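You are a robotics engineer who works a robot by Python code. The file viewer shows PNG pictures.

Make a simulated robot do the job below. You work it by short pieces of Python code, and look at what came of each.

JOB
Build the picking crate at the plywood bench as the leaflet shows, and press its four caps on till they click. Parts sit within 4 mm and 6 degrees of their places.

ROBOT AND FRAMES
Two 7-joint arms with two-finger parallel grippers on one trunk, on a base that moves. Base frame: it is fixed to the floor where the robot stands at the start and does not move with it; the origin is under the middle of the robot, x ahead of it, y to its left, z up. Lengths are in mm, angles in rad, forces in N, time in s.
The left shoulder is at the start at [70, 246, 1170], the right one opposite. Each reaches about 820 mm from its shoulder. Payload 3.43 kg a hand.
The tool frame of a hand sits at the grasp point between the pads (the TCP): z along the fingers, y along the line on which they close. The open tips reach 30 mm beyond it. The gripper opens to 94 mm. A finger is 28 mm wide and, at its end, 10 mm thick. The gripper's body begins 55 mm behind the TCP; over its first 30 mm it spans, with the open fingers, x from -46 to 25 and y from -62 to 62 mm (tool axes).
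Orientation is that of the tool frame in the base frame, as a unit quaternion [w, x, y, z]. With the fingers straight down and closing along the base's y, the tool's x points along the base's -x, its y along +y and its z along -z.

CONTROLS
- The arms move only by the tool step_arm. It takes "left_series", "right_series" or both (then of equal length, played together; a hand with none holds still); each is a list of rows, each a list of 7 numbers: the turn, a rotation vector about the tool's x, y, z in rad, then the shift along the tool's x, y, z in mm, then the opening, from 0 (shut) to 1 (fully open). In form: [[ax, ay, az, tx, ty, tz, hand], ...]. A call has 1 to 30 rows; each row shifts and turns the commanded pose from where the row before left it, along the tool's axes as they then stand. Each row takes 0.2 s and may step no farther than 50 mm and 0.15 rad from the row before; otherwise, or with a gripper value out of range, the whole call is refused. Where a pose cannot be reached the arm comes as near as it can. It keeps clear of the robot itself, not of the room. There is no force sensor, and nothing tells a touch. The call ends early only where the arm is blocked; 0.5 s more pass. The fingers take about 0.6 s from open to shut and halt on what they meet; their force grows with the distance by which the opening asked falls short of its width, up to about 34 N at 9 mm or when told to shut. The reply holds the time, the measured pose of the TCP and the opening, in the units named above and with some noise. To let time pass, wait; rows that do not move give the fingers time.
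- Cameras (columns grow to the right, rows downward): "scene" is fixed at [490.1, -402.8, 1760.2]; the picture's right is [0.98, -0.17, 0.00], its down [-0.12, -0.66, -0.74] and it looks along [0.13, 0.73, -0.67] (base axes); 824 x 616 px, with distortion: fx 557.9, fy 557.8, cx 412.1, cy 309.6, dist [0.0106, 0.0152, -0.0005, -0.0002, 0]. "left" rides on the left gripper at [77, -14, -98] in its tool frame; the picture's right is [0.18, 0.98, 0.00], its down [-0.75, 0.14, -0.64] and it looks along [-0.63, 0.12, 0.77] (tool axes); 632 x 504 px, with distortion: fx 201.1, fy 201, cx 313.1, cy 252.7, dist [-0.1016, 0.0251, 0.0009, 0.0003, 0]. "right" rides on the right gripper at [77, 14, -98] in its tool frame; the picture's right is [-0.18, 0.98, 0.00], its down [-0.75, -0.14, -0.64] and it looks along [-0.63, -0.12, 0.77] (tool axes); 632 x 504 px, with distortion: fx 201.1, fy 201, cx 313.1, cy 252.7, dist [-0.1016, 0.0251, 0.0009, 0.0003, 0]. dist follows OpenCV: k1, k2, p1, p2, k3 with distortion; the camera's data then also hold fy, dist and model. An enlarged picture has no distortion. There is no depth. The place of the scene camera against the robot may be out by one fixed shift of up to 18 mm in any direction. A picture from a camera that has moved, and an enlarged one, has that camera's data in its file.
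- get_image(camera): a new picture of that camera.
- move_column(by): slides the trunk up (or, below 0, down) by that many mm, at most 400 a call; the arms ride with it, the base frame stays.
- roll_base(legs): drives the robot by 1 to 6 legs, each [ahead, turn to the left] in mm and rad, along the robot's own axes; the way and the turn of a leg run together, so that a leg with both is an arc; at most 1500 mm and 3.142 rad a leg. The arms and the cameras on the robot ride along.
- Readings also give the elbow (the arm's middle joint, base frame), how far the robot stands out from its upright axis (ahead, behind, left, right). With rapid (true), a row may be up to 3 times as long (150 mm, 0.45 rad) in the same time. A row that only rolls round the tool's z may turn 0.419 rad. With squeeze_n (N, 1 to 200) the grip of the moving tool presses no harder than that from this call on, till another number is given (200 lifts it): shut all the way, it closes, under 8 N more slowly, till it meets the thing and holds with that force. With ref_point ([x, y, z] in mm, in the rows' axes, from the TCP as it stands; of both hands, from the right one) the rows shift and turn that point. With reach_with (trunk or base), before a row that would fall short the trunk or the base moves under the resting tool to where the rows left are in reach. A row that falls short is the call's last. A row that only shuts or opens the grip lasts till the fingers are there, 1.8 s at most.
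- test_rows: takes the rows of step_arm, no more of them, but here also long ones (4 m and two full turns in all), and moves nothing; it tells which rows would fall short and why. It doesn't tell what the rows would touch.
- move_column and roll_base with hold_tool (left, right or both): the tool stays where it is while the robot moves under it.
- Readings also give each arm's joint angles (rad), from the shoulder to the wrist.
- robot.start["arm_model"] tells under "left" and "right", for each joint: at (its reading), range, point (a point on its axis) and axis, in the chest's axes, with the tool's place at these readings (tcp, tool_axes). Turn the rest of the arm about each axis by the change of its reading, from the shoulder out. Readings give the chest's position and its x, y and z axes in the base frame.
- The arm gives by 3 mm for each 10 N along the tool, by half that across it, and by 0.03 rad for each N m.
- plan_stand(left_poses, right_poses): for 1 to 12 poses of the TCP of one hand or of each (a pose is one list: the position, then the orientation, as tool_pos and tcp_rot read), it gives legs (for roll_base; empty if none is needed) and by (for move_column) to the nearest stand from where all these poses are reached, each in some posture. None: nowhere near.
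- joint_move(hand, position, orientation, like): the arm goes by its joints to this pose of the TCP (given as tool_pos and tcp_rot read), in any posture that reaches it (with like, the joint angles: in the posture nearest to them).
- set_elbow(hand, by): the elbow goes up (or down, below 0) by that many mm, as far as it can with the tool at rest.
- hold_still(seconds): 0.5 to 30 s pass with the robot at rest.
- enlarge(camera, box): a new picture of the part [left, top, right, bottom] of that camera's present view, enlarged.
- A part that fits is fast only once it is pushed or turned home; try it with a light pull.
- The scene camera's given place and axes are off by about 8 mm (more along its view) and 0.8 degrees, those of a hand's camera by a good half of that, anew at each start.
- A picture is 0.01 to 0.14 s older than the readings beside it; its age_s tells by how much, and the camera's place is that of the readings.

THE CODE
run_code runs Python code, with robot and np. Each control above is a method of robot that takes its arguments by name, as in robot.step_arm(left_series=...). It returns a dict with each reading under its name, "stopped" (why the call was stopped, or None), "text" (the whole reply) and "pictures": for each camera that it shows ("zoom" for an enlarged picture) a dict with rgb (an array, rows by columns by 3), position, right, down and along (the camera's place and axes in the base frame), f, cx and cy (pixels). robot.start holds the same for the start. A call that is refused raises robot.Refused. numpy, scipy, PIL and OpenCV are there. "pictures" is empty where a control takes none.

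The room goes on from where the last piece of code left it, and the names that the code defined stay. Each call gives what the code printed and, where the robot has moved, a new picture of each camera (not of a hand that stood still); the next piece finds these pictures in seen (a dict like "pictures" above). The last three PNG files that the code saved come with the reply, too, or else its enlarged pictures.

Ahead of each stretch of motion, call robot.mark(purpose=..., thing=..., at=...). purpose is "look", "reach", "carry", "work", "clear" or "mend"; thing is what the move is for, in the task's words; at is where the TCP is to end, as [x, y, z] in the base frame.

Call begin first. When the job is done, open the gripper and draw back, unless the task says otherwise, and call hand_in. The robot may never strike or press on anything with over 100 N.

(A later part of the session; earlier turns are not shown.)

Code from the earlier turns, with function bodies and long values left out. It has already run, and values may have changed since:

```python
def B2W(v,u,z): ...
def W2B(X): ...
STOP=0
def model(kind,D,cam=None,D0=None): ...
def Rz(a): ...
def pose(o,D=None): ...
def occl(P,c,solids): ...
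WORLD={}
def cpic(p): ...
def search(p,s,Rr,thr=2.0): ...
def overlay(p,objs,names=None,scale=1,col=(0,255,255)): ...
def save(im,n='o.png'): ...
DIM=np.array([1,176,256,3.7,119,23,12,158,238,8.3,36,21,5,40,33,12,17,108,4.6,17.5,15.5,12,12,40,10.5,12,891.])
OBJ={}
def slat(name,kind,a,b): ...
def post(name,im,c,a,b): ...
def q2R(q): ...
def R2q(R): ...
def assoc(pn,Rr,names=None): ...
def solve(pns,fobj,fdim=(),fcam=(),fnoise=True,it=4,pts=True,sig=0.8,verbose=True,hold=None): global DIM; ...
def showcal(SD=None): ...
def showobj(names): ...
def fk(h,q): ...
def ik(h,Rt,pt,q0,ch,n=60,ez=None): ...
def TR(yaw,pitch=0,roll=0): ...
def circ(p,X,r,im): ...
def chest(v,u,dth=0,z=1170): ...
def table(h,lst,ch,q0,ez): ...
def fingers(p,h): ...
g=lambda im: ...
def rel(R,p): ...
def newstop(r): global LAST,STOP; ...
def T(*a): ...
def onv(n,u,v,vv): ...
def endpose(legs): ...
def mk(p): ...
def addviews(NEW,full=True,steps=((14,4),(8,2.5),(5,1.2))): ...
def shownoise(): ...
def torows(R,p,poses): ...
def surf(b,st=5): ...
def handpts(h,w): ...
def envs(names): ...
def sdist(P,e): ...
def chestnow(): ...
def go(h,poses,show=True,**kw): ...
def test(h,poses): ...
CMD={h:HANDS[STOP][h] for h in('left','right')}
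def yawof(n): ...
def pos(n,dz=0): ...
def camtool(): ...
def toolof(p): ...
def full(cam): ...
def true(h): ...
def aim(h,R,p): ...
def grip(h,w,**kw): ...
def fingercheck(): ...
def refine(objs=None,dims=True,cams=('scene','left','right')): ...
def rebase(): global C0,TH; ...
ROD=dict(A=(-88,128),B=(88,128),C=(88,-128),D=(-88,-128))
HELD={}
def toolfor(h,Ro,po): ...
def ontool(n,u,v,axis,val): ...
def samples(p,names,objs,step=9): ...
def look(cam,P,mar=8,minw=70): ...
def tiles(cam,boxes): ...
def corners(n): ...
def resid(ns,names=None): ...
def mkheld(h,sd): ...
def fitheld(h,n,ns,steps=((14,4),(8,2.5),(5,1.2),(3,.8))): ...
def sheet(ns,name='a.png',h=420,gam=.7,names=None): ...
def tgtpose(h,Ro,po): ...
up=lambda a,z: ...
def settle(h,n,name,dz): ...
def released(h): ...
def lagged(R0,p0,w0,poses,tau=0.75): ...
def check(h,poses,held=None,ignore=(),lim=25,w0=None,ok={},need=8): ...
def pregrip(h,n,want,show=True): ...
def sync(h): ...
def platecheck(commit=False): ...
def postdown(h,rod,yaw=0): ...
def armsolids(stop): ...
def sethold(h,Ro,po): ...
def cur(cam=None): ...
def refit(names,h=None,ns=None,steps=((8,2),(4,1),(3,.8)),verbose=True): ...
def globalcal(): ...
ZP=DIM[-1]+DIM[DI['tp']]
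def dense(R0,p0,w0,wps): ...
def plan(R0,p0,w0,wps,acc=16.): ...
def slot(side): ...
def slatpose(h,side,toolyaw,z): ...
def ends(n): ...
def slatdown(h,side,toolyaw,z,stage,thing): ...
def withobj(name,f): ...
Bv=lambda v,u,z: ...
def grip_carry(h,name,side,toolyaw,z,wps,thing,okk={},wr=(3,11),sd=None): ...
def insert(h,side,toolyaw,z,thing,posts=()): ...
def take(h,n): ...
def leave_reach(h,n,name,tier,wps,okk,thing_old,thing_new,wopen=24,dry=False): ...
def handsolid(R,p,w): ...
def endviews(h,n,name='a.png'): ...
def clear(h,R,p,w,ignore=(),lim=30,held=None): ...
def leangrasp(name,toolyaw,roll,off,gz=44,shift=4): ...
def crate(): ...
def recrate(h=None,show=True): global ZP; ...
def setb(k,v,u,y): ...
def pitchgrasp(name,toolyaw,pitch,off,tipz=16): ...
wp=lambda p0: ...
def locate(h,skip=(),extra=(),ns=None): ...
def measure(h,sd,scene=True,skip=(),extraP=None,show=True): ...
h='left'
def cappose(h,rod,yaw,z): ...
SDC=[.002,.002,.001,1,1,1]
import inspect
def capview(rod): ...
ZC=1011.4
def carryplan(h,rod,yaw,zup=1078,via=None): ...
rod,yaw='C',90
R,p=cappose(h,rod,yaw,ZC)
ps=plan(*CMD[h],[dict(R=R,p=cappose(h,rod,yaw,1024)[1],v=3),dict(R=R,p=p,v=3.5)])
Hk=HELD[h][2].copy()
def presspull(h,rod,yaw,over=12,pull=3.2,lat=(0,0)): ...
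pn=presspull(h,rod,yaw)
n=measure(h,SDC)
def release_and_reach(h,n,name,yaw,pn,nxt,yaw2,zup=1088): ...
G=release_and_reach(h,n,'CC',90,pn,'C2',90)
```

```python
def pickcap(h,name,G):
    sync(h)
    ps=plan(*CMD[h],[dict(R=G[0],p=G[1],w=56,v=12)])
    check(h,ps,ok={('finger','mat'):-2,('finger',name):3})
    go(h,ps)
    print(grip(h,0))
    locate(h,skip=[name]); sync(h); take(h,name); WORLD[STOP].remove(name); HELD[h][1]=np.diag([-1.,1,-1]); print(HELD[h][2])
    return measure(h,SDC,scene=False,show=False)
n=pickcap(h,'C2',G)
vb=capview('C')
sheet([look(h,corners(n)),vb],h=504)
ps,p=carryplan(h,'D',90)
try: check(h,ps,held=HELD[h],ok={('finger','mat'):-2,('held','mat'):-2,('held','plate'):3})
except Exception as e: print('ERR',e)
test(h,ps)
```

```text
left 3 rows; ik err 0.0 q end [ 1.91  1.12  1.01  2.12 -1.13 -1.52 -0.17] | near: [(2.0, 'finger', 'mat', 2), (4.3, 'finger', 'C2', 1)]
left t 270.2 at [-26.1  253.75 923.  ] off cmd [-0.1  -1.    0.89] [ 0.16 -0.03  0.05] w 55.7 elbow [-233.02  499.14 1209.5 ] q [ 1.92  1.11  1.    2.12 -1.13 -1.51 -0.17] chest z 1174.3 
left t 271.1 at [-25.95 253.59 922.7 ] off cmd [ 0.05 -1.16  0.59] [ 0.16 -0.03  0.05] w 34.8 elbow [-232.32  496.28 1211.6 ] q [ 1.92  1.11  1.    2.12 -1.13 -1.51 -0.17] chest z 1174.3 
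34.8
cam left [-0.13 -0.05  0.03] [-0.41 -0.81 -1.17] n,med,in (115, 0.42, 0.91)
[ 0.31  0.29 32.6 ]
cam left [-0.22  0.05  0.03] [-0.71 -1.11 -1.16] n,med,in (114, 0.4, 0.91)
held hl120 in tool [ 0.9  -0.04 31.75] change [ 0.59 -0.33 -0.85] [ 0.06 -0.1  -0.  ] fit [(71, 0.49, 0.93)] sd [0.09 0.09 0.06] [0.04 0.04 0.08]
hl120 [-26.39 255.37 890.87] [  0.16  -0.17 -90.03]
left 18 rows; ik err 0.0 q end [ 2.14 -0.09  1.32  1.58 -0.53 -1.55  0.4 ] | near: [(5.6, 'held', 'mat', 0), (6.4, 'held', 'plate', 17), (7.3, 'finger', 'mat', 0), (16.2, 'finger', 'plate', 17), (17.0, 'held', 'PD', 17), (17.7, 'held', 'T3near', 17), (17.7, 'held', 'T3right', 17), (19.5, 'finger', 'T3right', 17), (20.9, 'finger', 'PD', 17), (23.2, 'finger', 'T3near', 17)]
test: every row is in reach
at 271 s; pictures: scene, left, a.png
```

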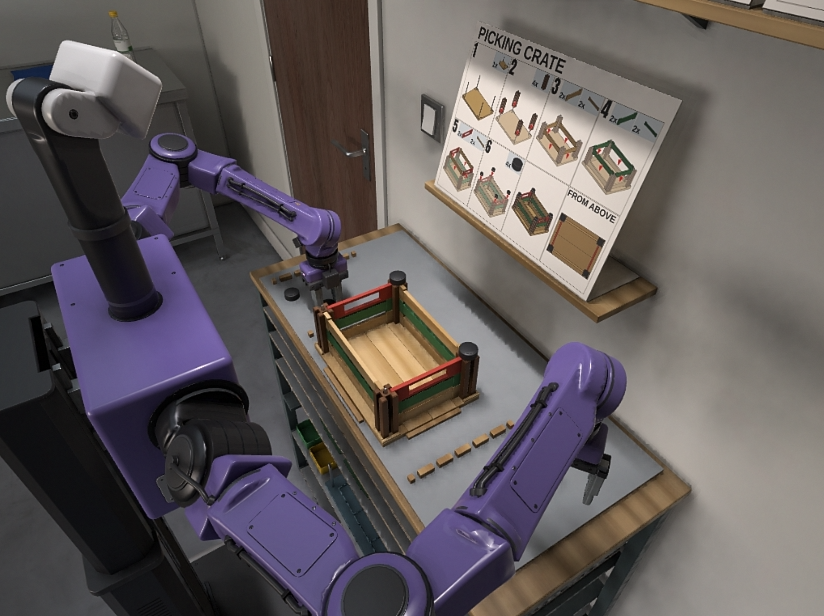

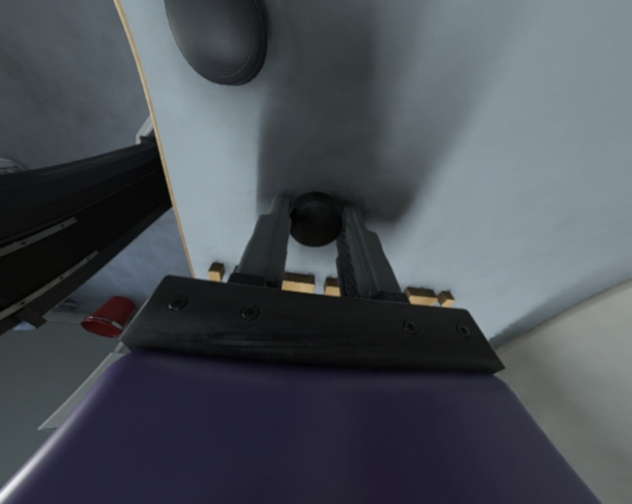

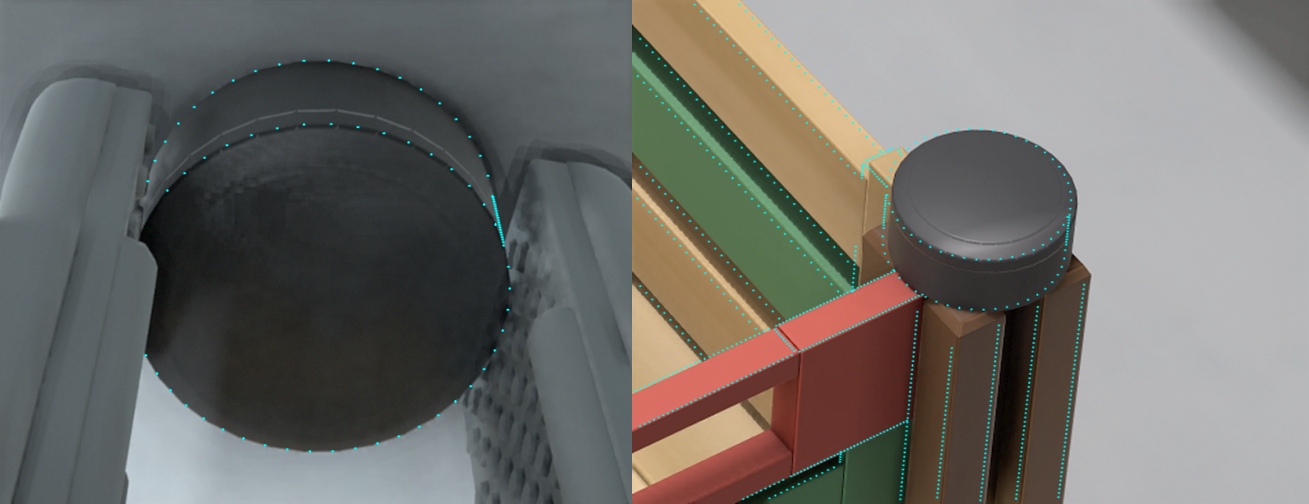

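```python
for k in ['plate','PA','PB','PC','PD']: print(k,W2B(pos(k,0)))
```

```text
plate [  0.     0.   890.11]
PA [-87.8  127.73 901.98]
PB [ 87.36 127.61 901.98]
PC [  87.61 -127.81  901.98]
PD [ -88.22 -127.8   902.  ]
at 271 s; pictures: none, as the robot has not moved
```

```python
old={k:W2B(pos(k)) for k in crate()+['plate']}
ns=recrate(None)
for k in old: print(k, np.round(W2B(pos(k))-old[k],2))
```

```text
plate shift [-0.3 -1.4] -0.145 (196, 0.47, 0.87) all (6732, 0.29, 0.92)
  PA [-86.83 127.31 901.98] 0.51 (512, 0.23, 0.98)
  PB [ 88.67 127.56 901.98] -2.56 (283, 0.38, 0.9)
  PC [  90.31 -126.38  901.98] 0.14 (383, 0.26, 0.96)
  PD [ -87.27 -128.08  902.  ] -0.58 (699, 0.58, 0.85)
  T1left [  0.69 127.35 902.  ] 0.09 (370, 0.17, 0.97)
  T1right [   1.54 -127.86  902.  ] 0.23 (287, 0.36, 0.99)
  T1far [ 88.29  -0.99 902.  ] 90.25 (294, 0.06, 0.99)
  T1near [-87.99  -0.23 902.  ] -90.81 (298, 0.78, 0.66)
  T2left [  0.57 127.92 938.  ] 0.05 (245, 0.27, 0.8)
  T2right [   0.84 -127.38  938.  ] -0.09 (256, 0.36, 1.0)
  T2near [-86.56  -0.27 938.  ] -90.09 (334, 0.48, 0.89)
  T2far [ 88.13  -0.43 938.  ] 90.21 (319, 0.08, 0.99)
  T3left [  1.  127.6 974. ] 0.07 (377, 0.4, 0.99)
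  T3right [   0.85 -128.66  974.  ] 0.01 (503, 0.45, 0.99)
  T3far [ 88.61  -0.27 974.  ] 90.05 (460, 0.17, 0.99)
  T3near [-87.57   0.15 974.  ] 89.85 (662, 0.16, 0.96)
PA [ 0.97 -0.42  0.  ]
PB [ 1.31 -0.06  0.  ]
PC [2.7  1.43 0.  ]
PD [ 0.96 -0.29  0.  ]
T1left [ 0.94 -0.4   0.  ]
T1right [ 0.98 -0.36  0.  ]
T1far [0.96 0.32 0.  ]
T1near [ 0.24 -0.18  0.  ]
T2left [ 0.94 -0.37  0.  ]
T2right [ 0.95 -0.43  0.  ]
T2near [ 0.95 -0.08  0.  ]
T2far [ 0.96 -0.52  0.  ]
T3left [ 0.87 -0.4   0.  ]
T3right [ 0.44 -0.32  0.  ]
T3far [ 1.02 -0.54  0.  ]
T3near [0.9  0.14 0.  ]
plate [-0.3 -1.4  0. ]
at 271 s; pictures: a.png
```

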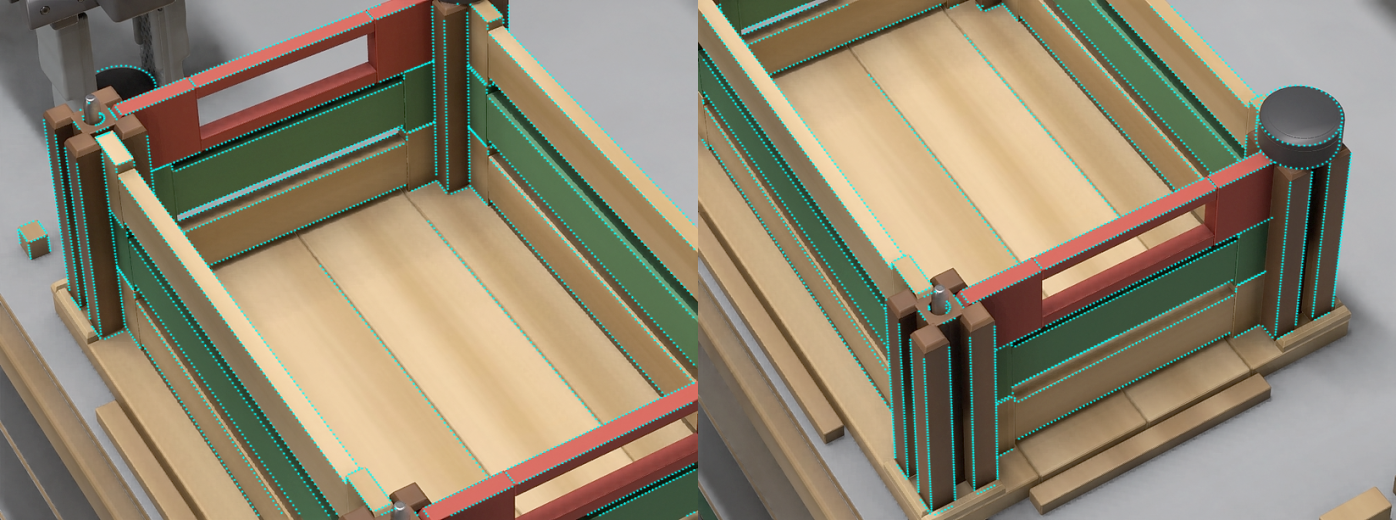

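```python
d=np.array([0.95,-0.37])
OBJ['plate']['q'][2]+=np.radians(0.145)
for k in old:
    OBJ[k]['q'][:2]=B2W(old[k][0]+d[0],old[k][1]+d[1],0)[:2]
OBJ['T1near']['q'][2]+=np.radians(0.81)
for k,r_ in(('CB','B'),('CC','C')): OBJ[k]['q'][:2]=B2W(ROD[r_][0]+d[0],ROD[r_][1]+d[1],0)[:2]
st_=[k for k in WORLD[STOP] if not k.startswith('h')]
for Rr,sg in((3,1),(3,.8)):
    for k in ns: assoc(k,Rr,st_)
    solve(ns,crate()+['plate','CB','CC'],sig=sg,verbose=False)
for k in crate()+['plate','CB','CC']: print(' ',k,W2B(pos(k)),round(yawof(k),2),resid(ns,[k]))
vd=capview('D'); va=capview('A')
for k in (vd,va): assoc(k,3,st_)
sheet([va,vd],h=600)
```

```text
PA [-86.86 127.27 901.98] 0.55 (528, 0.19, 0.97)
  PB [ 88.44 127.17 901.98] -2.52 (286, 0.37, 0.94)
  PC [  89.07 -127.74  901.98] 0.3 (463, 0.33, 0.95)
  PD [ -87.31 -128.17  902.  ] -0.54 (711, 0.56, 0.87)
  T1left [  0.69 127.35 902.  ] 0.09 (370, 0.17, 0.98)
  T1right [   1.52 -127.87  902.  ] 0.23 (291, 0.36, 0.98)
  T1far [ 88.29  -1.41 902.  ] 90.26 (292, 0.06, 1.0)
  T1near [-87.3   -0.33 902.  ] -90.28 (326, 0.1, 0.99)
  T2left [  0.54 127.89 938.  ] 0.09 (253, 0.34, 0.87)
  T2right [   0.84 -127.38  938.  ] -0.09 (256, 0.36, 1.0)
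  T2near [-86.56  -0.29 938.  ] -90.08 (334, 0.48, 0.9)
  T2far [ 88.13  -0.43 938.  ] 90.21 (319, 0.08, 0.99)
  T3left [  1.   127.59 974.  ] 0.07 (378, 0.41, 0.99)
  T3right [   0.91 -128.66  974.  ] 0.0 (501, 0.45, 0.99)
  T3far [ 88.61  -0.28 974.  ] 90.05 (463, 0.17, 0.99)
  T3near [-87.57   0.16 974.  ] 89.85 (663, 0.16, 0.96)
  plate [  0.93  -0.7  890.11] -0.0 (198, 0.33, 0.94)
  CB [  88.9   127.41 1011.4 ] 0.31 (79, 0.53, 0.89)
  CC [  88.93 -128.54 1011.4 ] -90.02 (163, 0.43, 0.95)
at 271 s; pictures: a.png
```

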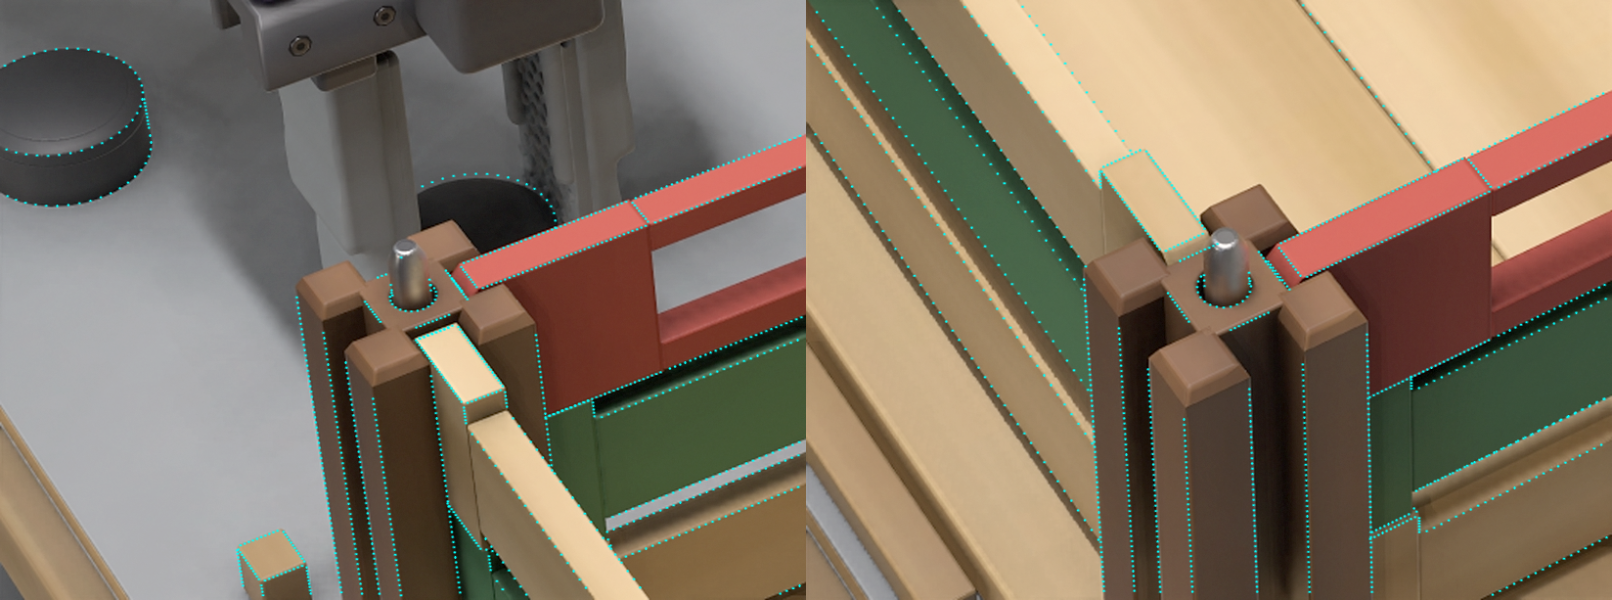

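```python
ROD0=dict(ROD)
for k in ROD: ROD[k]=(ROD0[k][0]+0.92,ROD0[k][1]-0.5)
rod,yaw='D',90
ps,p=carryplan(h,rod,yaw)
check(h,ps,held=HELD[h],ok={('finger','mat'):-2,('held','mat'):-2,('held','plate'):3})
robot.mark(purpose='carry',thing='cap',at=[float(x) for x in cappose(h,rod,yaw,ZC)[1]])
go(h,ps)
n=measure(h,SDC)
print('cap bottom',W2B(OBJ[n]['p']), HELD[h][2], ROD[rod]); print('true',W2B(true(h)[1]),'cmd',W2B(CMD[h][1]))
```

```text
left 18 rows; ik err 0.0 q end [ 2.14 -0.09  1.32  1.58 -0.53 -1.55  0.39] | near: [(5.6, 'held', 'mat', 0), (6.4, 'held', 'plate', 17), (7.3, 'finger', 'mat', 0), (16.2, 'finger', 'plate', 17), (17.0, 'held', 'PD', 17), (17.7, 'held', 'T3near', 17), (17.7, 'held', 'T3right', 17), (19.5, 'finger', 'T3right', 17), (20.9, 'finger', 'PD', 17), (23.2, 'finger', 'T3near', 17)]
left t 275.2 at [ -84.23 -129.92 1058.4 ] off cmd [ 2.81 -0.52 -0.85] [-0.06  0.09  0.37] w 34.8 elbow [-133.67  191.85 1321.4 ] q [ 2.15 -0.1   1.31  1.56 -0.51 -1.55  0.38] chest z 1171.6 
cam left [-0.04 -0.03  0.04] [-0.91  0.45  1.87] n,med,in (2223, 0.46, 0.84)
held hl121 in tool [ 0.97 -0.04 31.64] change [ 0.07  0.01 -0.11] [0.01 0.01 0.  ] fit [(72, 0.27, 0.96)] sd [0.08 0.09 0.06] [0.03 0.04 0.08]
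hl121 [ -85.1  -129.83 1027.56] [ -0.06  -0.2  -89.56]
held hl121 in tool [ 0.49  0.24 32.63] change [-0.48  0.28  0.99] [-0.09 -0.05 -0.  ] fit [(74, 0.62, 0.65), (46, 0.2, 0.93)] sd [0.08 0.09 0.06] [0.02 0.02 0.03]
hl121 [ -84.82 -130.31 1026.57] [  0.03  -0.25 -89.56]
cap bottom [ -84.82 -130.31 1026.57] [ 0.49  0.24 32.63] (-87.08, -128.5)
true [ -85.07 -130.74 1059.2 ] cmd [ -87.04 -129.4  1059.25]
at 275 s; pictures: scene, left, a.png
```

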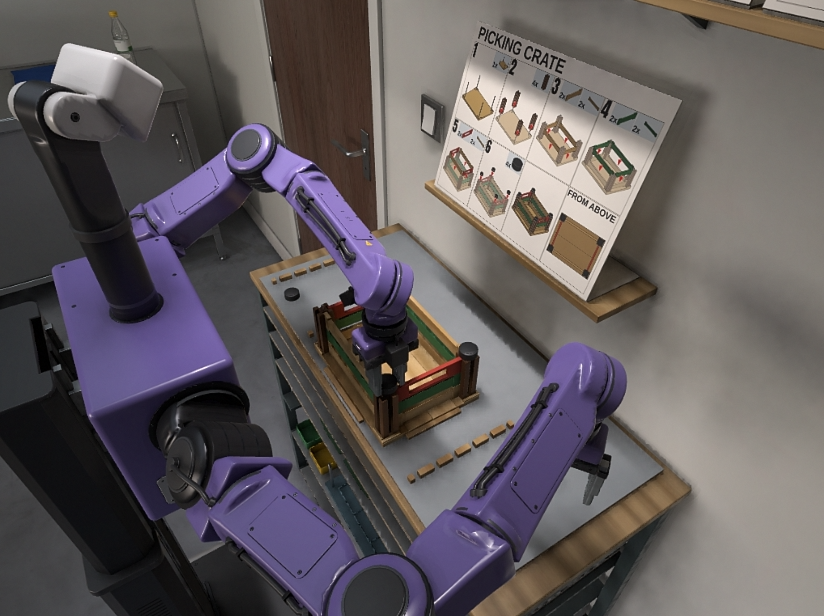

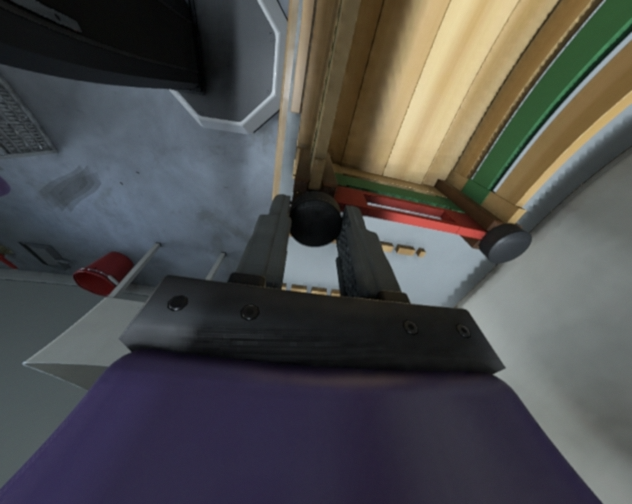

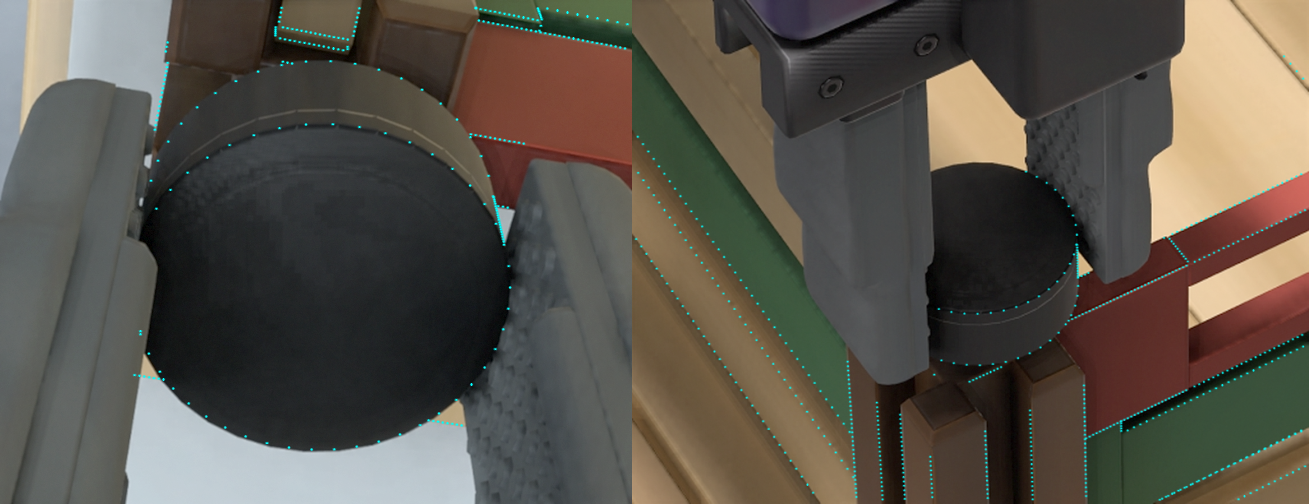

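```python
HELD[h][2]=np.array([0.75,0.1,32.1])
def seton(h,rod,yaw):
    sync(h)
    R,p=cappose(h,rod,yaw,ZC)
    ps=plan(*CMD[h],[dict(R=R,p=cappose(h,rod,yaw,1024.5)[1],v=2.5),dict(R=R,p=p,v=3.5)])
    go(h,ps)
    Hk=HELD[h][2].copy()
    n=measure(h,SDC)
    print('cap bottom',W2B(OBJ[n]['p']), HELD[h][2],ROD[rod]); print('true',W2B(true(h)[1]),'cmd',W2B(CMD[h][1]))
    HELD[h][2]=Hk
    return n
n=seton(h,rod,yaw)
```

```text
left t 276.7 at [ -87.18 -128.97 1044.5 ] off cmd [-0.    0.28  1.  ] [ 0.    0.   -0.11] w 34.8 elbow [-130.85  191.91 1315.  ] q [ 2.13 -0.1   1.29  1.58 -0.55 -1.51  0.38] chest z 1171.7 
cam left [-0.1  -0.08  0.1 ] [0.11 0.86 0.76] n,med,in (2142, 0.42, 0.84)
held hl122 in tool [ 0.93  0.   31.69] change [ 0.18 -0.1  -0.41] [ 0.01 -0.01 -0.  ] fit [(73, 0.38, 0.95)] sd [0.08 0.09 0.06] [0.03 0.04 0.08]
hl122 [ -87.14 -127.97 1012.78] [  0.02  -0.23 -90.05]
held hl122 in tool [ 0.62  0.18 32.3 ] change [-0.32  0.18  0.61] [-0.08 -0.07 -0.  ] fit [(72, 0.68, 0.75), (46, 0.21, 0.98)] sd [0.08 0.09 0.06] [0.02 0.02 0.03]
hl122 [ -86.96 -128.28 1012.17] [  0.1   -0.3  -90.05]
cap bottom [ -86.96 -128.28 1012.17] [ 0.62  0.18 32.3 ] (-87.08, -128.5)
true [ -87.15 -128.86 1044.47] cmd [ -87.18 -129.25 1043.5 ]
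at 277 s; pictures: scene, left, a.png
```

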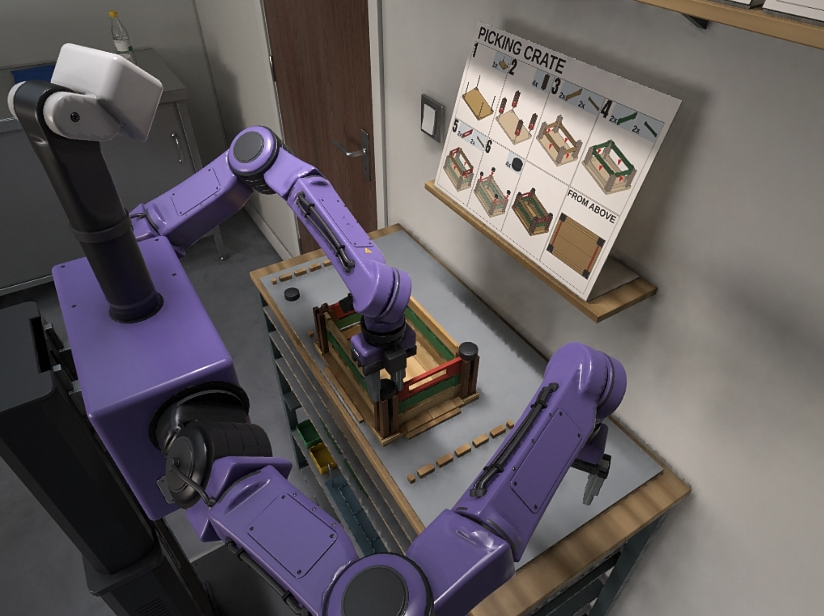

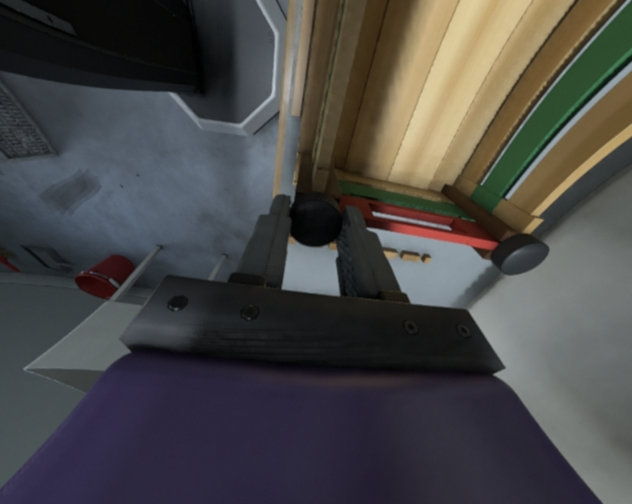

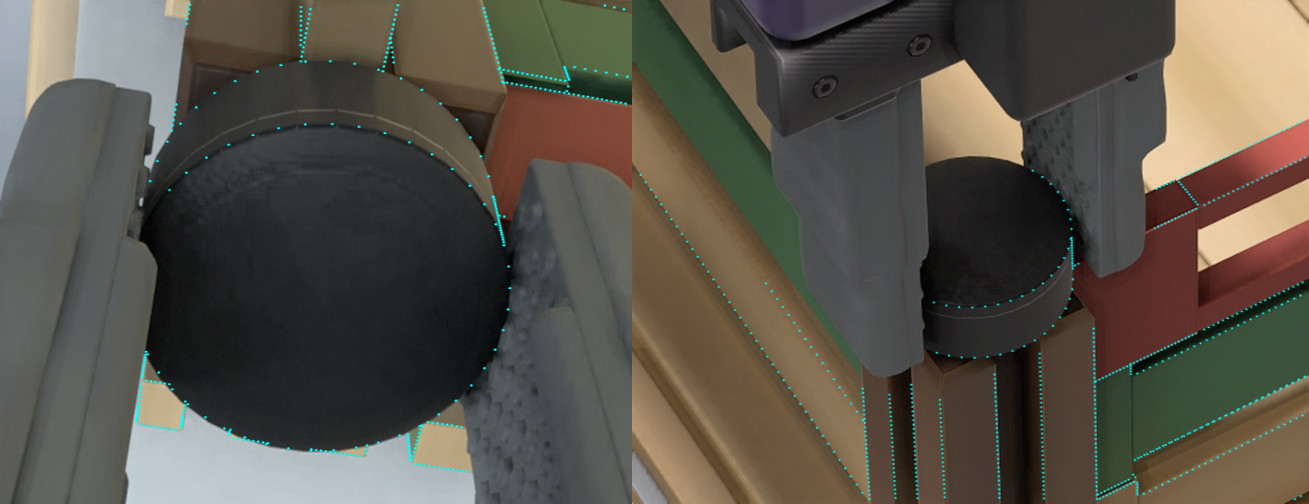

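```python
pn=presspull(h,rod,yaw,pull=3.0)
n=measure(h,SDC)
print('cap bottom',W2B(OBJ[n]['p']), HELD[h][2])
```

```text
left t 278.1 at [ -86.5  -128.59 1041.9 ] off cmd [ 0.68  0.66 10.4 ] [-0.41 -0.42 -0.05] w 35.2 elbow [-128.86  196.4  1315.3 ] q [ 2.11 -0.1   1.3   1.58 -0.58 -1.51  0.39] chest z 1173.8 
cam left [-0.07  0.09 -0.  ] [-0.06  1.42  1.75] n,med,in (2105, 0.43, 0.85)
pressed: true [ -87.07 -128.76 1042.86] cmd [ -87.18 -129.25 1031.5 ]
left t 279.4 at [ -85.89 -127.87 1044.5 ] off cmd [ 1.29  1.38 -2.  ] [-0.03  0.25 -0.21] w 35.0 elbow [-133.78  196.73 1319.  ] q [ 2.12 -0.1   1.3   1.58 -0.55 -1.52  0.38] chest z 1172.9 
cam left [-0.1   0.39  0.23] [-0.37  0.08  1.05] n,med,in (2118, 0.46, 0.85)
pulled: true [ -86.97 -128.82 1042.73] cmd [ -87.18 -129.25 1046.5 ]
cam left [-0.1   0.39  0.23] [-0.39  0.08  1.07] n,med,in (2134, 0.46, 0.85)
held hl124 in tool [ 0.9  -0.04 30.89] change [ 0.15 -0.14 -1.21] [0.1  0.13 0.  ] fit [(73, 0.46, 0.88)] sd [0.08 0.09 0.06] [0.04 0.04 0.08]
hl124 [ -86.82 -128.01 1011.82] [  0.33  -0.24 -90.02]
held hl124 in tool [ 1.11 -0.02 30.39] change [ 0.21  0.01 -0.5 ] [-0.02 -0.01 -0.  ] fit [(73, 0.58, 0.78), (48, 0.68, 0.75)] sd [0.08 0.09 0.06] [0.02 0.02 0.03]
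hl124 [ -86.8  -127.8  1012.32] [  0.35  -0.25 -90.02]
cap bottom [ -86.8  -127.8  1012.32] [ 1.11 -0.02 30.39]
at 279 s; pictures: scene, a.png
```

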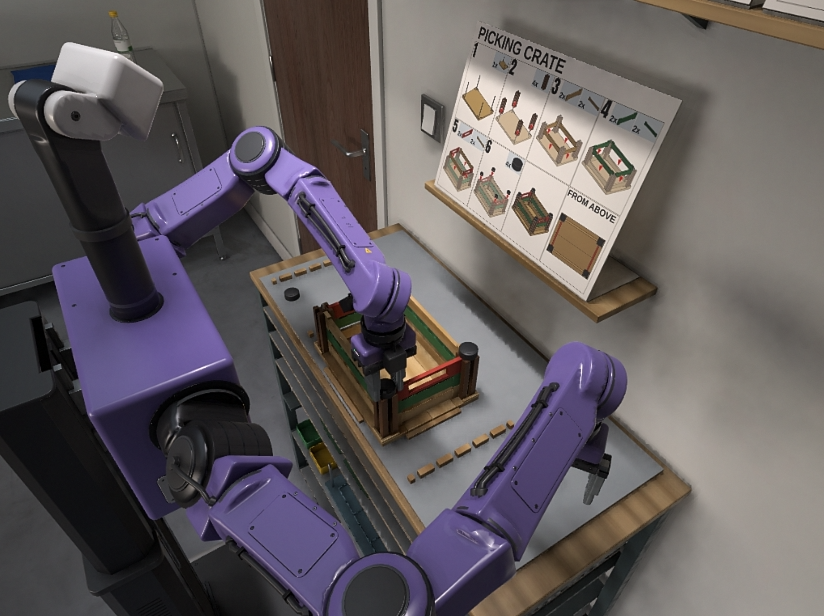

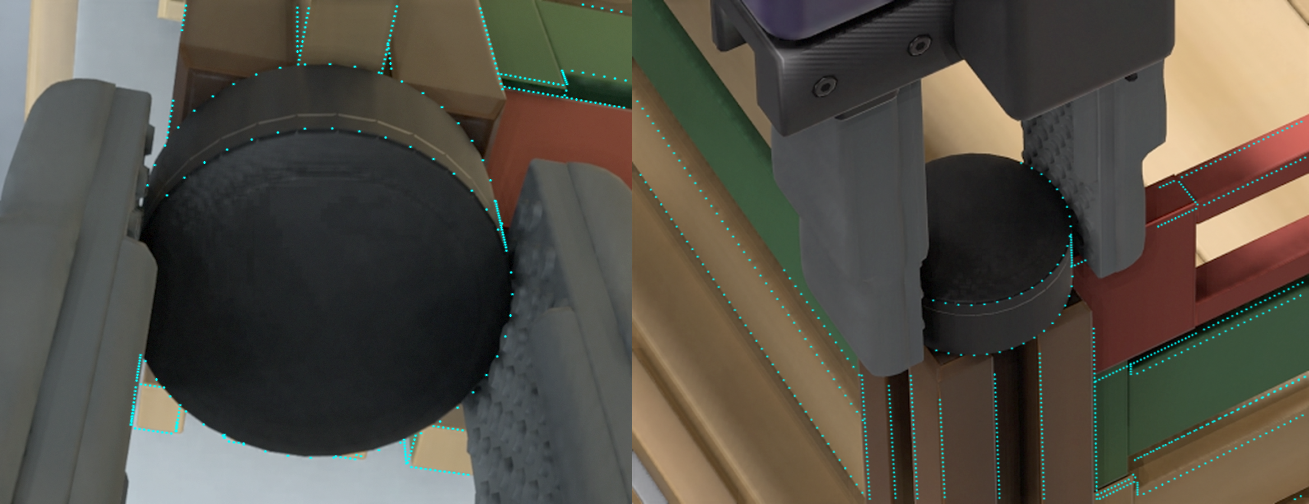

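```python
pn=pn-np.array([0,0,0.8])
go(h,[(TR(yaw),pn+np.array([0,0,1.5]),0),(TR(yaw),pn,0)])
HELD[h][2]=np.array([0.9,-0.04,30.9])
n=measure(h,SDC)
print('cap bottom',W2B(OBJ[n]['p']), HELD[h][2]); print('true',W2B(true(h)[1]),'cmd',W2B(CMD[h][1]))
```

```text
left t 280.1 at [ -87.8  -128.62 1042.9 ] off cmd [-0.62  0.63  0.2 ] [ 0.03 -0.25 -0.11] w 35.0 elbow [-131.02  192.84 1313.8 ] q [ 2.12 -0.1   1.29  1.59 -0.56 -1.51  0.38] chest z 1174.0 
cam left [-0.1   0.13 -0.07] [ 1.35 -0.16  2.12] n,med,in (2123, 0.42, 0.85)
held hl125 in tool [ 0.85 -0.07 31.01] change [-0.05 -0.03  0.11] [0.07 0.05 0.  ] fit [(73, 0.4, 0.92)] sd [0.08 0.09 0.06] [0.03 0.04 0.08]
hl125 [ -86.85 -128.07 1011.61] [  0.23  -0.19 -90.03]
held hl125 in tool [ 0.59 -0.02 31.51] change [-0.26  0.04  0.5 ] [-0.02 -0.04  0.  ] fit [(73, 0.83, 0.74), (46, 0.7, 0.85)] sd [0.08 0.09 0.06] [0.02 0.03 0.03]
hl125 [ -86.8  -128.34 1011.1 ] [  0.25  -0.22 -90.03]
cap bottom [ -86.8  -128.34 1011.1 ] [ 0.59 -0.02 31.51]
true [ -86.94 -128.86 1042.62] cmd [ -87.18 -129.25 1042.7 ]
at 280 s; pictures: scene, a.png
```

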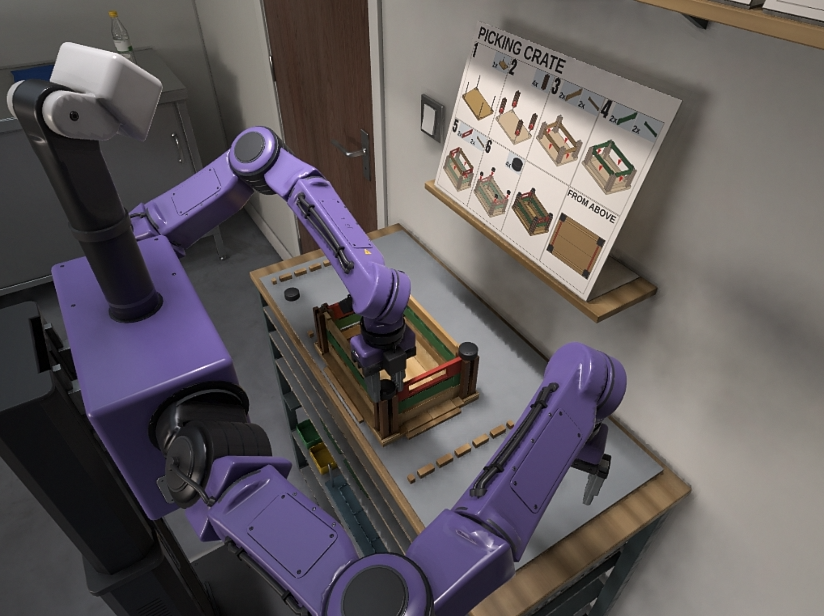

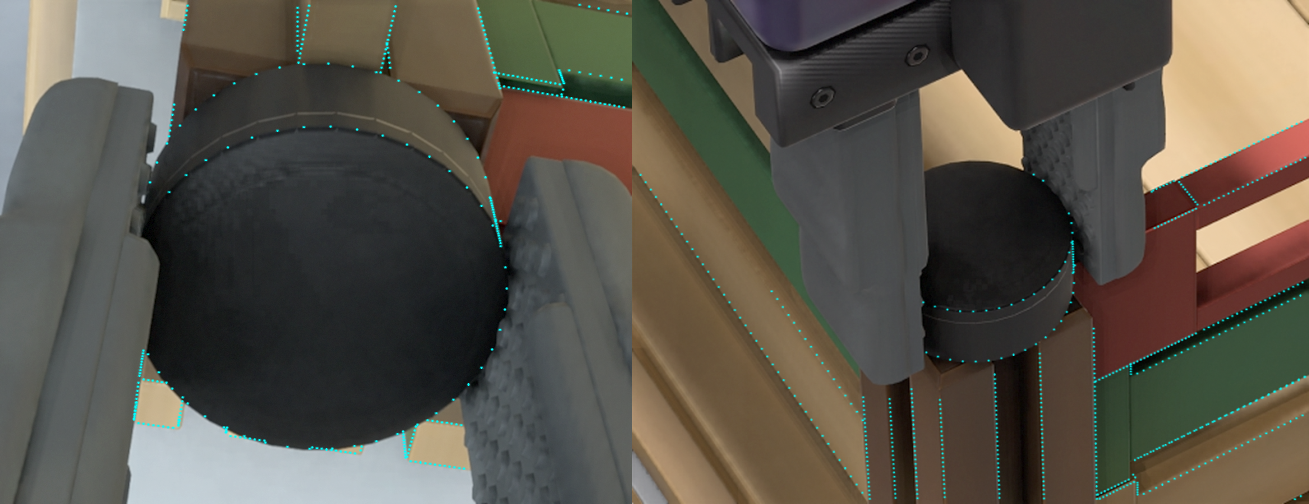

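```python
src=inspect.getsource(release_and_reach).replace("go(h,[(R,pn,0),(R,pn,56),(R,pn,56)])","go(h,([(R,pn,0)] if np.linalg.norm(CMD[h][1]-pn)>0.3 else [])+[(R,pn,56),(R,pn,56)])")
exec(src)
G=release_and_reach(h,n,'CD',90,pn,'C1',90)
```

```text
left 19 rows; ik err 0.0 q end [ 2.2   1.58  0.82  2.3  -1.11 -1.78 -0.3 ] | near: [(8.3, 'finger', 'T3right', 0), (10.2, 'finger', 'CD', 1), (12.8, 'finger', 'C1', 18), (15.1, 'finger', 'PD', 0), (24.3, 'finger', 'T3near', 0), (24.3, 'finger', 'plate', 0)]
test: every row is in reach
left t 280.8 at [ -86.51 -130.53 1041.6 ] off cmd [ 0.67 -1.28 -1.1 ] [ 0.22  0.29 -0.11] w 55.7 elbow [-130.25  195.33 1315.6 ] q [ 2.12 -0.11  1.29  1.58 -0.55 -1.52  0.38] chest z 1173.9 
left t 285.1 at [-81.42 339.9  946.4 ] off cmd [1.04 0.63 0.29] [ 0.22  0.29 -0.11] w 55.7 elbow [-351.1   537.18 1168.7 ] q [ 2.22  1.56  0.8   2.29 -1.08 -1.79 -0.28] chest z 1171.6 
cam left [-0.14 -0.09  0.14] [ 0.28  0.69 -0.03] n,med,in (720, 0.57, 0.81)
true-want in tool [ 1.51 -0.22 -1.11] [ 0.23 -0.01  0.09] (204, 0.54, 0.81)
at 285 s; pictures: scene, left, a.png
```

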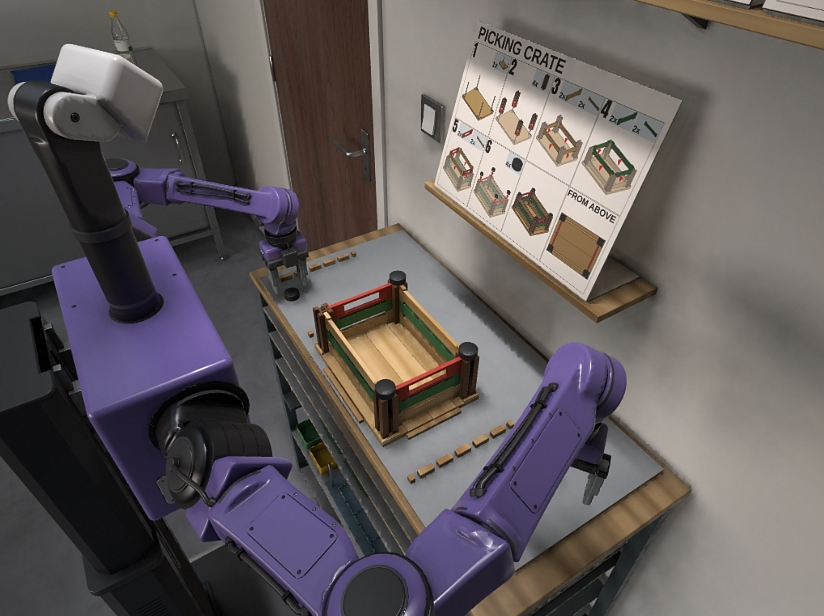

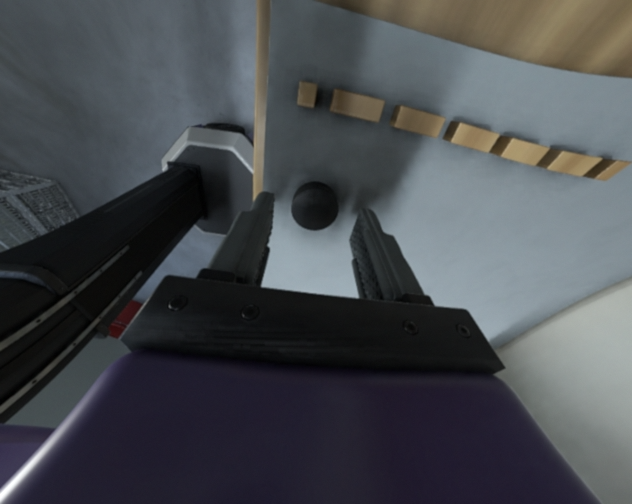

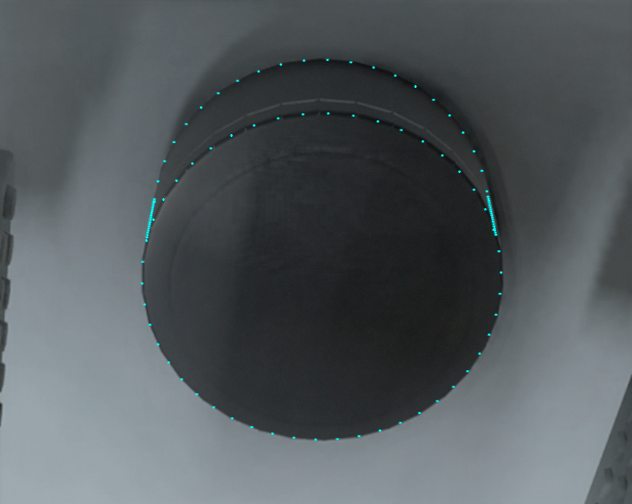

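```python
n=pickcap(h,'C1',G)
def refit(extra):
    old={k:W2B(pos(k)) for k in crate()+['plate']+extra}
    ns=[look('scene',np.r_[corners(k),[B2W(*ROD[k[1]],ZP+125)]],6) for k in('PA','PB','PC','PD')]+[look('scene',[B2W(v,u,ZP+z) for v in(-100,100) for u in uu for z in(0,70)],4) for uu in((0,140),(-140,0))]
    st_=[k for k in WORLD[STOP] if not k.startswith('h')]
    for Rr,sg in((5,1.5),(3,1),(3,.8)):
        for k in ns: assoc(k,Rr,st_)
        solve(ns,crate()+['plate']+extra,sig=sg,verbose=False)
    for k in old: print(' ',k,W2B(pos(k)),round(yawof(k),2),resid(ns,[k]),'shift',np.round(W2B(pos(k))-old[k],2)[:2])
    return ns
ns=refit(['CB','CC','CD'])
sheet([ns[0],ns[3]],h=600)
```

```text
left 3 rows; ik err 0.0 q end [ 2.18  1.55  0.76  2.29 -1.18 -1.69 -0.32] | near: [(2.0, 'finger', 'mat', 2), (4.9, 'finger', 'C1', 1)]
left t 286.2 at [-80.09 338.09 921.2 ] off cmd [ 2.36 -1.19 -0.91] [ 0.   -0.   -0.11] w 55.7 elbow [-343.46  540.72 1170.9 ] q [ 2.18  1.54  0.76  2.28 -1.18 -1.68 -0.32] chest z 1171.6 
left t 287.2 at [-80.37 338.2  920.9 ] off cmd [ 2.09 -1.08 -1.21] [ 0.06 -0.09 -0.11] w 34.8 elbow [-343.46  540.72 1170.9 ] q [ 2.18  1.54  0.76  2.28 -1.19 -1.68 -0.32] chest z 1171.6 
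34.8
cam left [-0.04  0.05  0.11] [-0.55  0.09  2.04] n,med,in (521, 0.45, 0.83)
[ 0.52 -1.1  29.84]
cam left [-0.01 -0.15 -0.02] [0.06 0.89 1.14] n,med,in (554, 0.53, 0.76)
held hl129 in tool [ 0.91 -0.04 30.04] change [0.39 1.05 0.2 ] [ 0.08 -0.07 -0.  ] fit [(73, 0.45, 0.89)] sd [0.08 0.09 0.06] [0.04 0.05 0.08]
hl129 [-81.37 339.72 891.08] [  0.03  -0.14 -90.06]
  PA [-86.94 127.43 901.98] 0.46 (522, 0.19, 0.98) shift [-0.08  0.16]
  PB [ 88.41 127.08 901.98] -2.78 (281, 0.38, 0.93) shift [-0.03 -0.09]
  PC [  89.9  -126.44  901.98] 0.12 (378, 0.21, 0.97) shift [0.83 1.3 ]
  PD [ -86.85 -126.33  902.  ] -0.18 (656, 0.7, 0.88) shift [0.46 1.84]
  T1left [  0.65 127.42 902.  ] 0.05 (374, 0.12, 0.97) shift [-0.04  0.08]
  T1right [   1.14 -127.83  902.  ] 0.16 (293, 0.38, 0.97) shift [-0.38  0.03]
  T1far [ 88.09  -1.05 902.  ] 90.17 (291, 0.07, 1.0) shift [-0.2   0.36]
  T1near [-87.5   -0.32 902.  ] -90.35 (329, 0.12, 0.95) shift [-0.2   0.01]
  T2left [  0.45 127.95 938.  ] 0.01 (255, 0.33, 0.88) shift [-0.08  0.06]
  T2right [   0.49 -127.33  938.  ] -0.16 (254, 0.39, 1.0) shift [-0.35  0.04]
  T2near [-86.74  -0.01 938.  ] -90.14 (336, 0.5, 0.89) shift [-0.18  0.28]
  T2far [ 87.93  -0.34 938.  ] 90.14 (320, 0.07, 1.0) shift [-0.2   0.09]
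  T3left [  0.93 127.65 974.  ] -0.0 (383, 0.43, 1.0) shift [-0.07  0.06]
  T3right [   0.52 -128.61  974.  ] -0.08 (471, 0.45, 1.0) shift [-0.39  0.05]
  T3far [ 88.43  -0.31 974.  ] 89.97 (470, 0.2, 0.99) shift [-0.18 -0.03]
  T3near [-87.8    0.39 974.  ] 89.79 (615, 0.16, 0.96) shift [-0.22  0.24]
  plate [  0.73  -0.47 890.11] -0.08 (192, 0.3, 0.95) shift [-0.19  0.23]
  CB [  88.86  127.37 1011.4 ] 0.31 (81, 0.48, 0.86) shift [-0.03 -0.04]
  CC [  88.57 -128.57 1011.4 ] -90.02 (163, 0.38, 0.93) shift [-0.36 -0.03]
  CD [ -87.36 -128.32 1011.4 ] -90.03 (198, 0.38, 0.92) shift [-0.55  0.02]
at 287 s; pictures: scene, left, a.png
```

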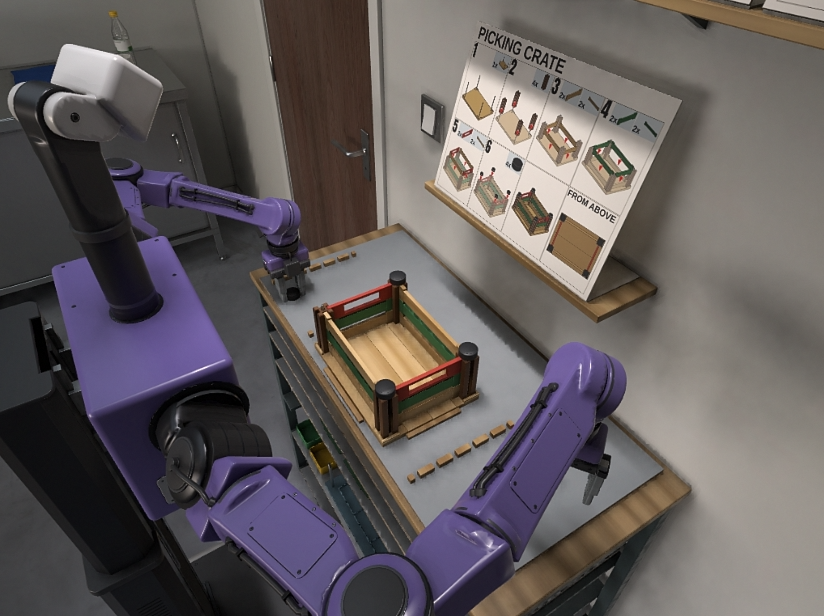

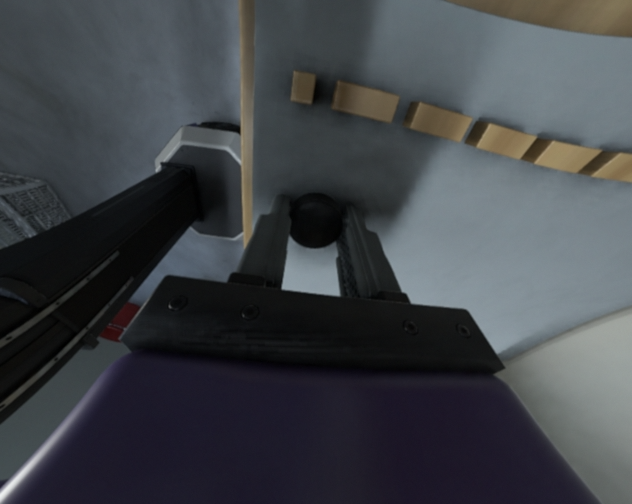

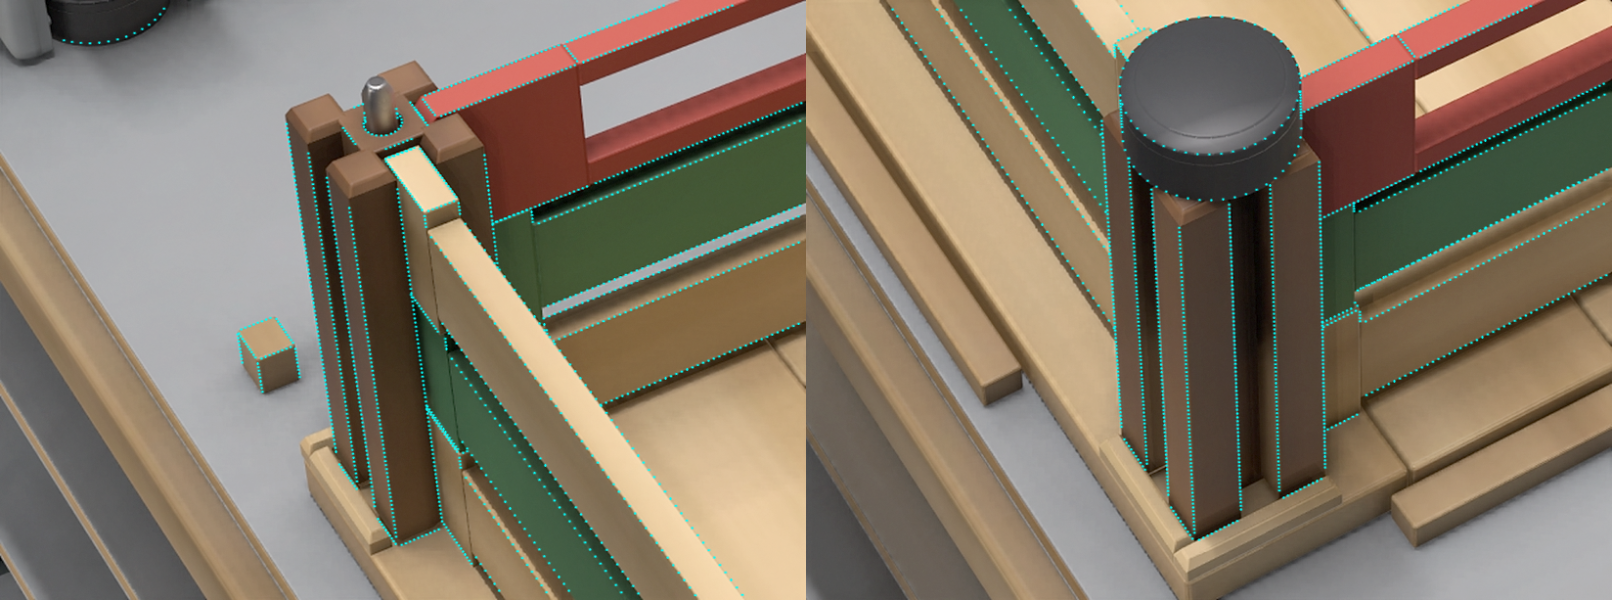

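```python
OBJ['PC']['q'][:2]=B2W(88.4,-128.2,0)[:2]; OBJ['PD']['q'][:2]=B2W(-87.6,-128.15,0)[:2]
ROD['A']=(-87.1,127.55)
rod,yaw='A',90
ps,p=carryplan(h,rod,yaw)
check(h,ps,held=HELD[h],ok={('finger','mat'):-2,('held','mat'):-2,('held','plate'):3})
test(h,ps)
robot.mark(purpose='carry',thing='cap',at=[float(x) for x in cappose(h,rod,yaw,ZC)[1]])
go(h,ps)
n=measure(h,SDC)
print('cap bottom',W2B(OBJ[n]['p']), HELD[h][2], ROD[rod]); print('true',W2B(true(h)[1]),'cmd',W2B(CMD[h][1]))
```

```text
left 14 rows; ik err 0.0 q end [ 2.28  0.78  1.13  2.25 -0.64 -1.62  0.21] | near: [(5.7, 'finger', 'mat', 0), (5.7, 'held', 'mat', 0), (7.7, 'held', 'plate', 13), (15.9, 'finger', 'plate', 13), (18.3, 'held', 'PA', 13), (18.9, 'finger', 'T3left', 13), (18.9, 'held', 'T3left', 13), (19.0, 'held', 'T3near', 13), (20.5, 'finger', 'PA', 13), (23.1, 'finger', 'T3near', 13)]
test: every row is in reach
left t 290.6 at [ -85.56  125.   1059.7 ] off cmd [ 1.49 -1.64  2.16] [0.13 0.22 0.05] w 34.8 elbow [-196.96  439.09 1301.5 ] q [ 2.24  0.79  1.16  2.24 -0.65 -1.65  0.23] chest z 1171.6 
cam left [-0.05 -0.01 -0.05] [0.09 0.1  1.14] n,med,in (1785, 0.47, 0.87)
held hl130 in tool [ 0.88 -0.06 30.21] change [-0.03 -0.02  0.16] [0.01 0.06 0.  ] fit [(72, 0.34, 0.92)] sd [0.08 0.09 0.06] [0.03 0.04 0.08]
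hl130 [ -85.81  126.78 1029.13] [ -0.24  -0.   -89.95]
held hl130 in tool [ 0.65  0.06 30.67] change [-0.23  0.12  0.46] [-0.02  0.03  0.  ] fit [(72, 0.61, 0.78), (58, 0.52, 0.84)] sd [0.07 0.09 0.06] [0.02 0.02 0.03]
hl130 [ -85.69  126.55 1028.67] [ -0.22   0.03 -89.95]
cap bottom [ -85.69  126.55 1028.67] [ 0.65  0.06 30.67] (-87.1, 127.55)
true [ -85.67  125.9  1059.33] cmd [ -87.06  126.64 1057.54]
at 291 s; pictures: scene, left, a.png
```

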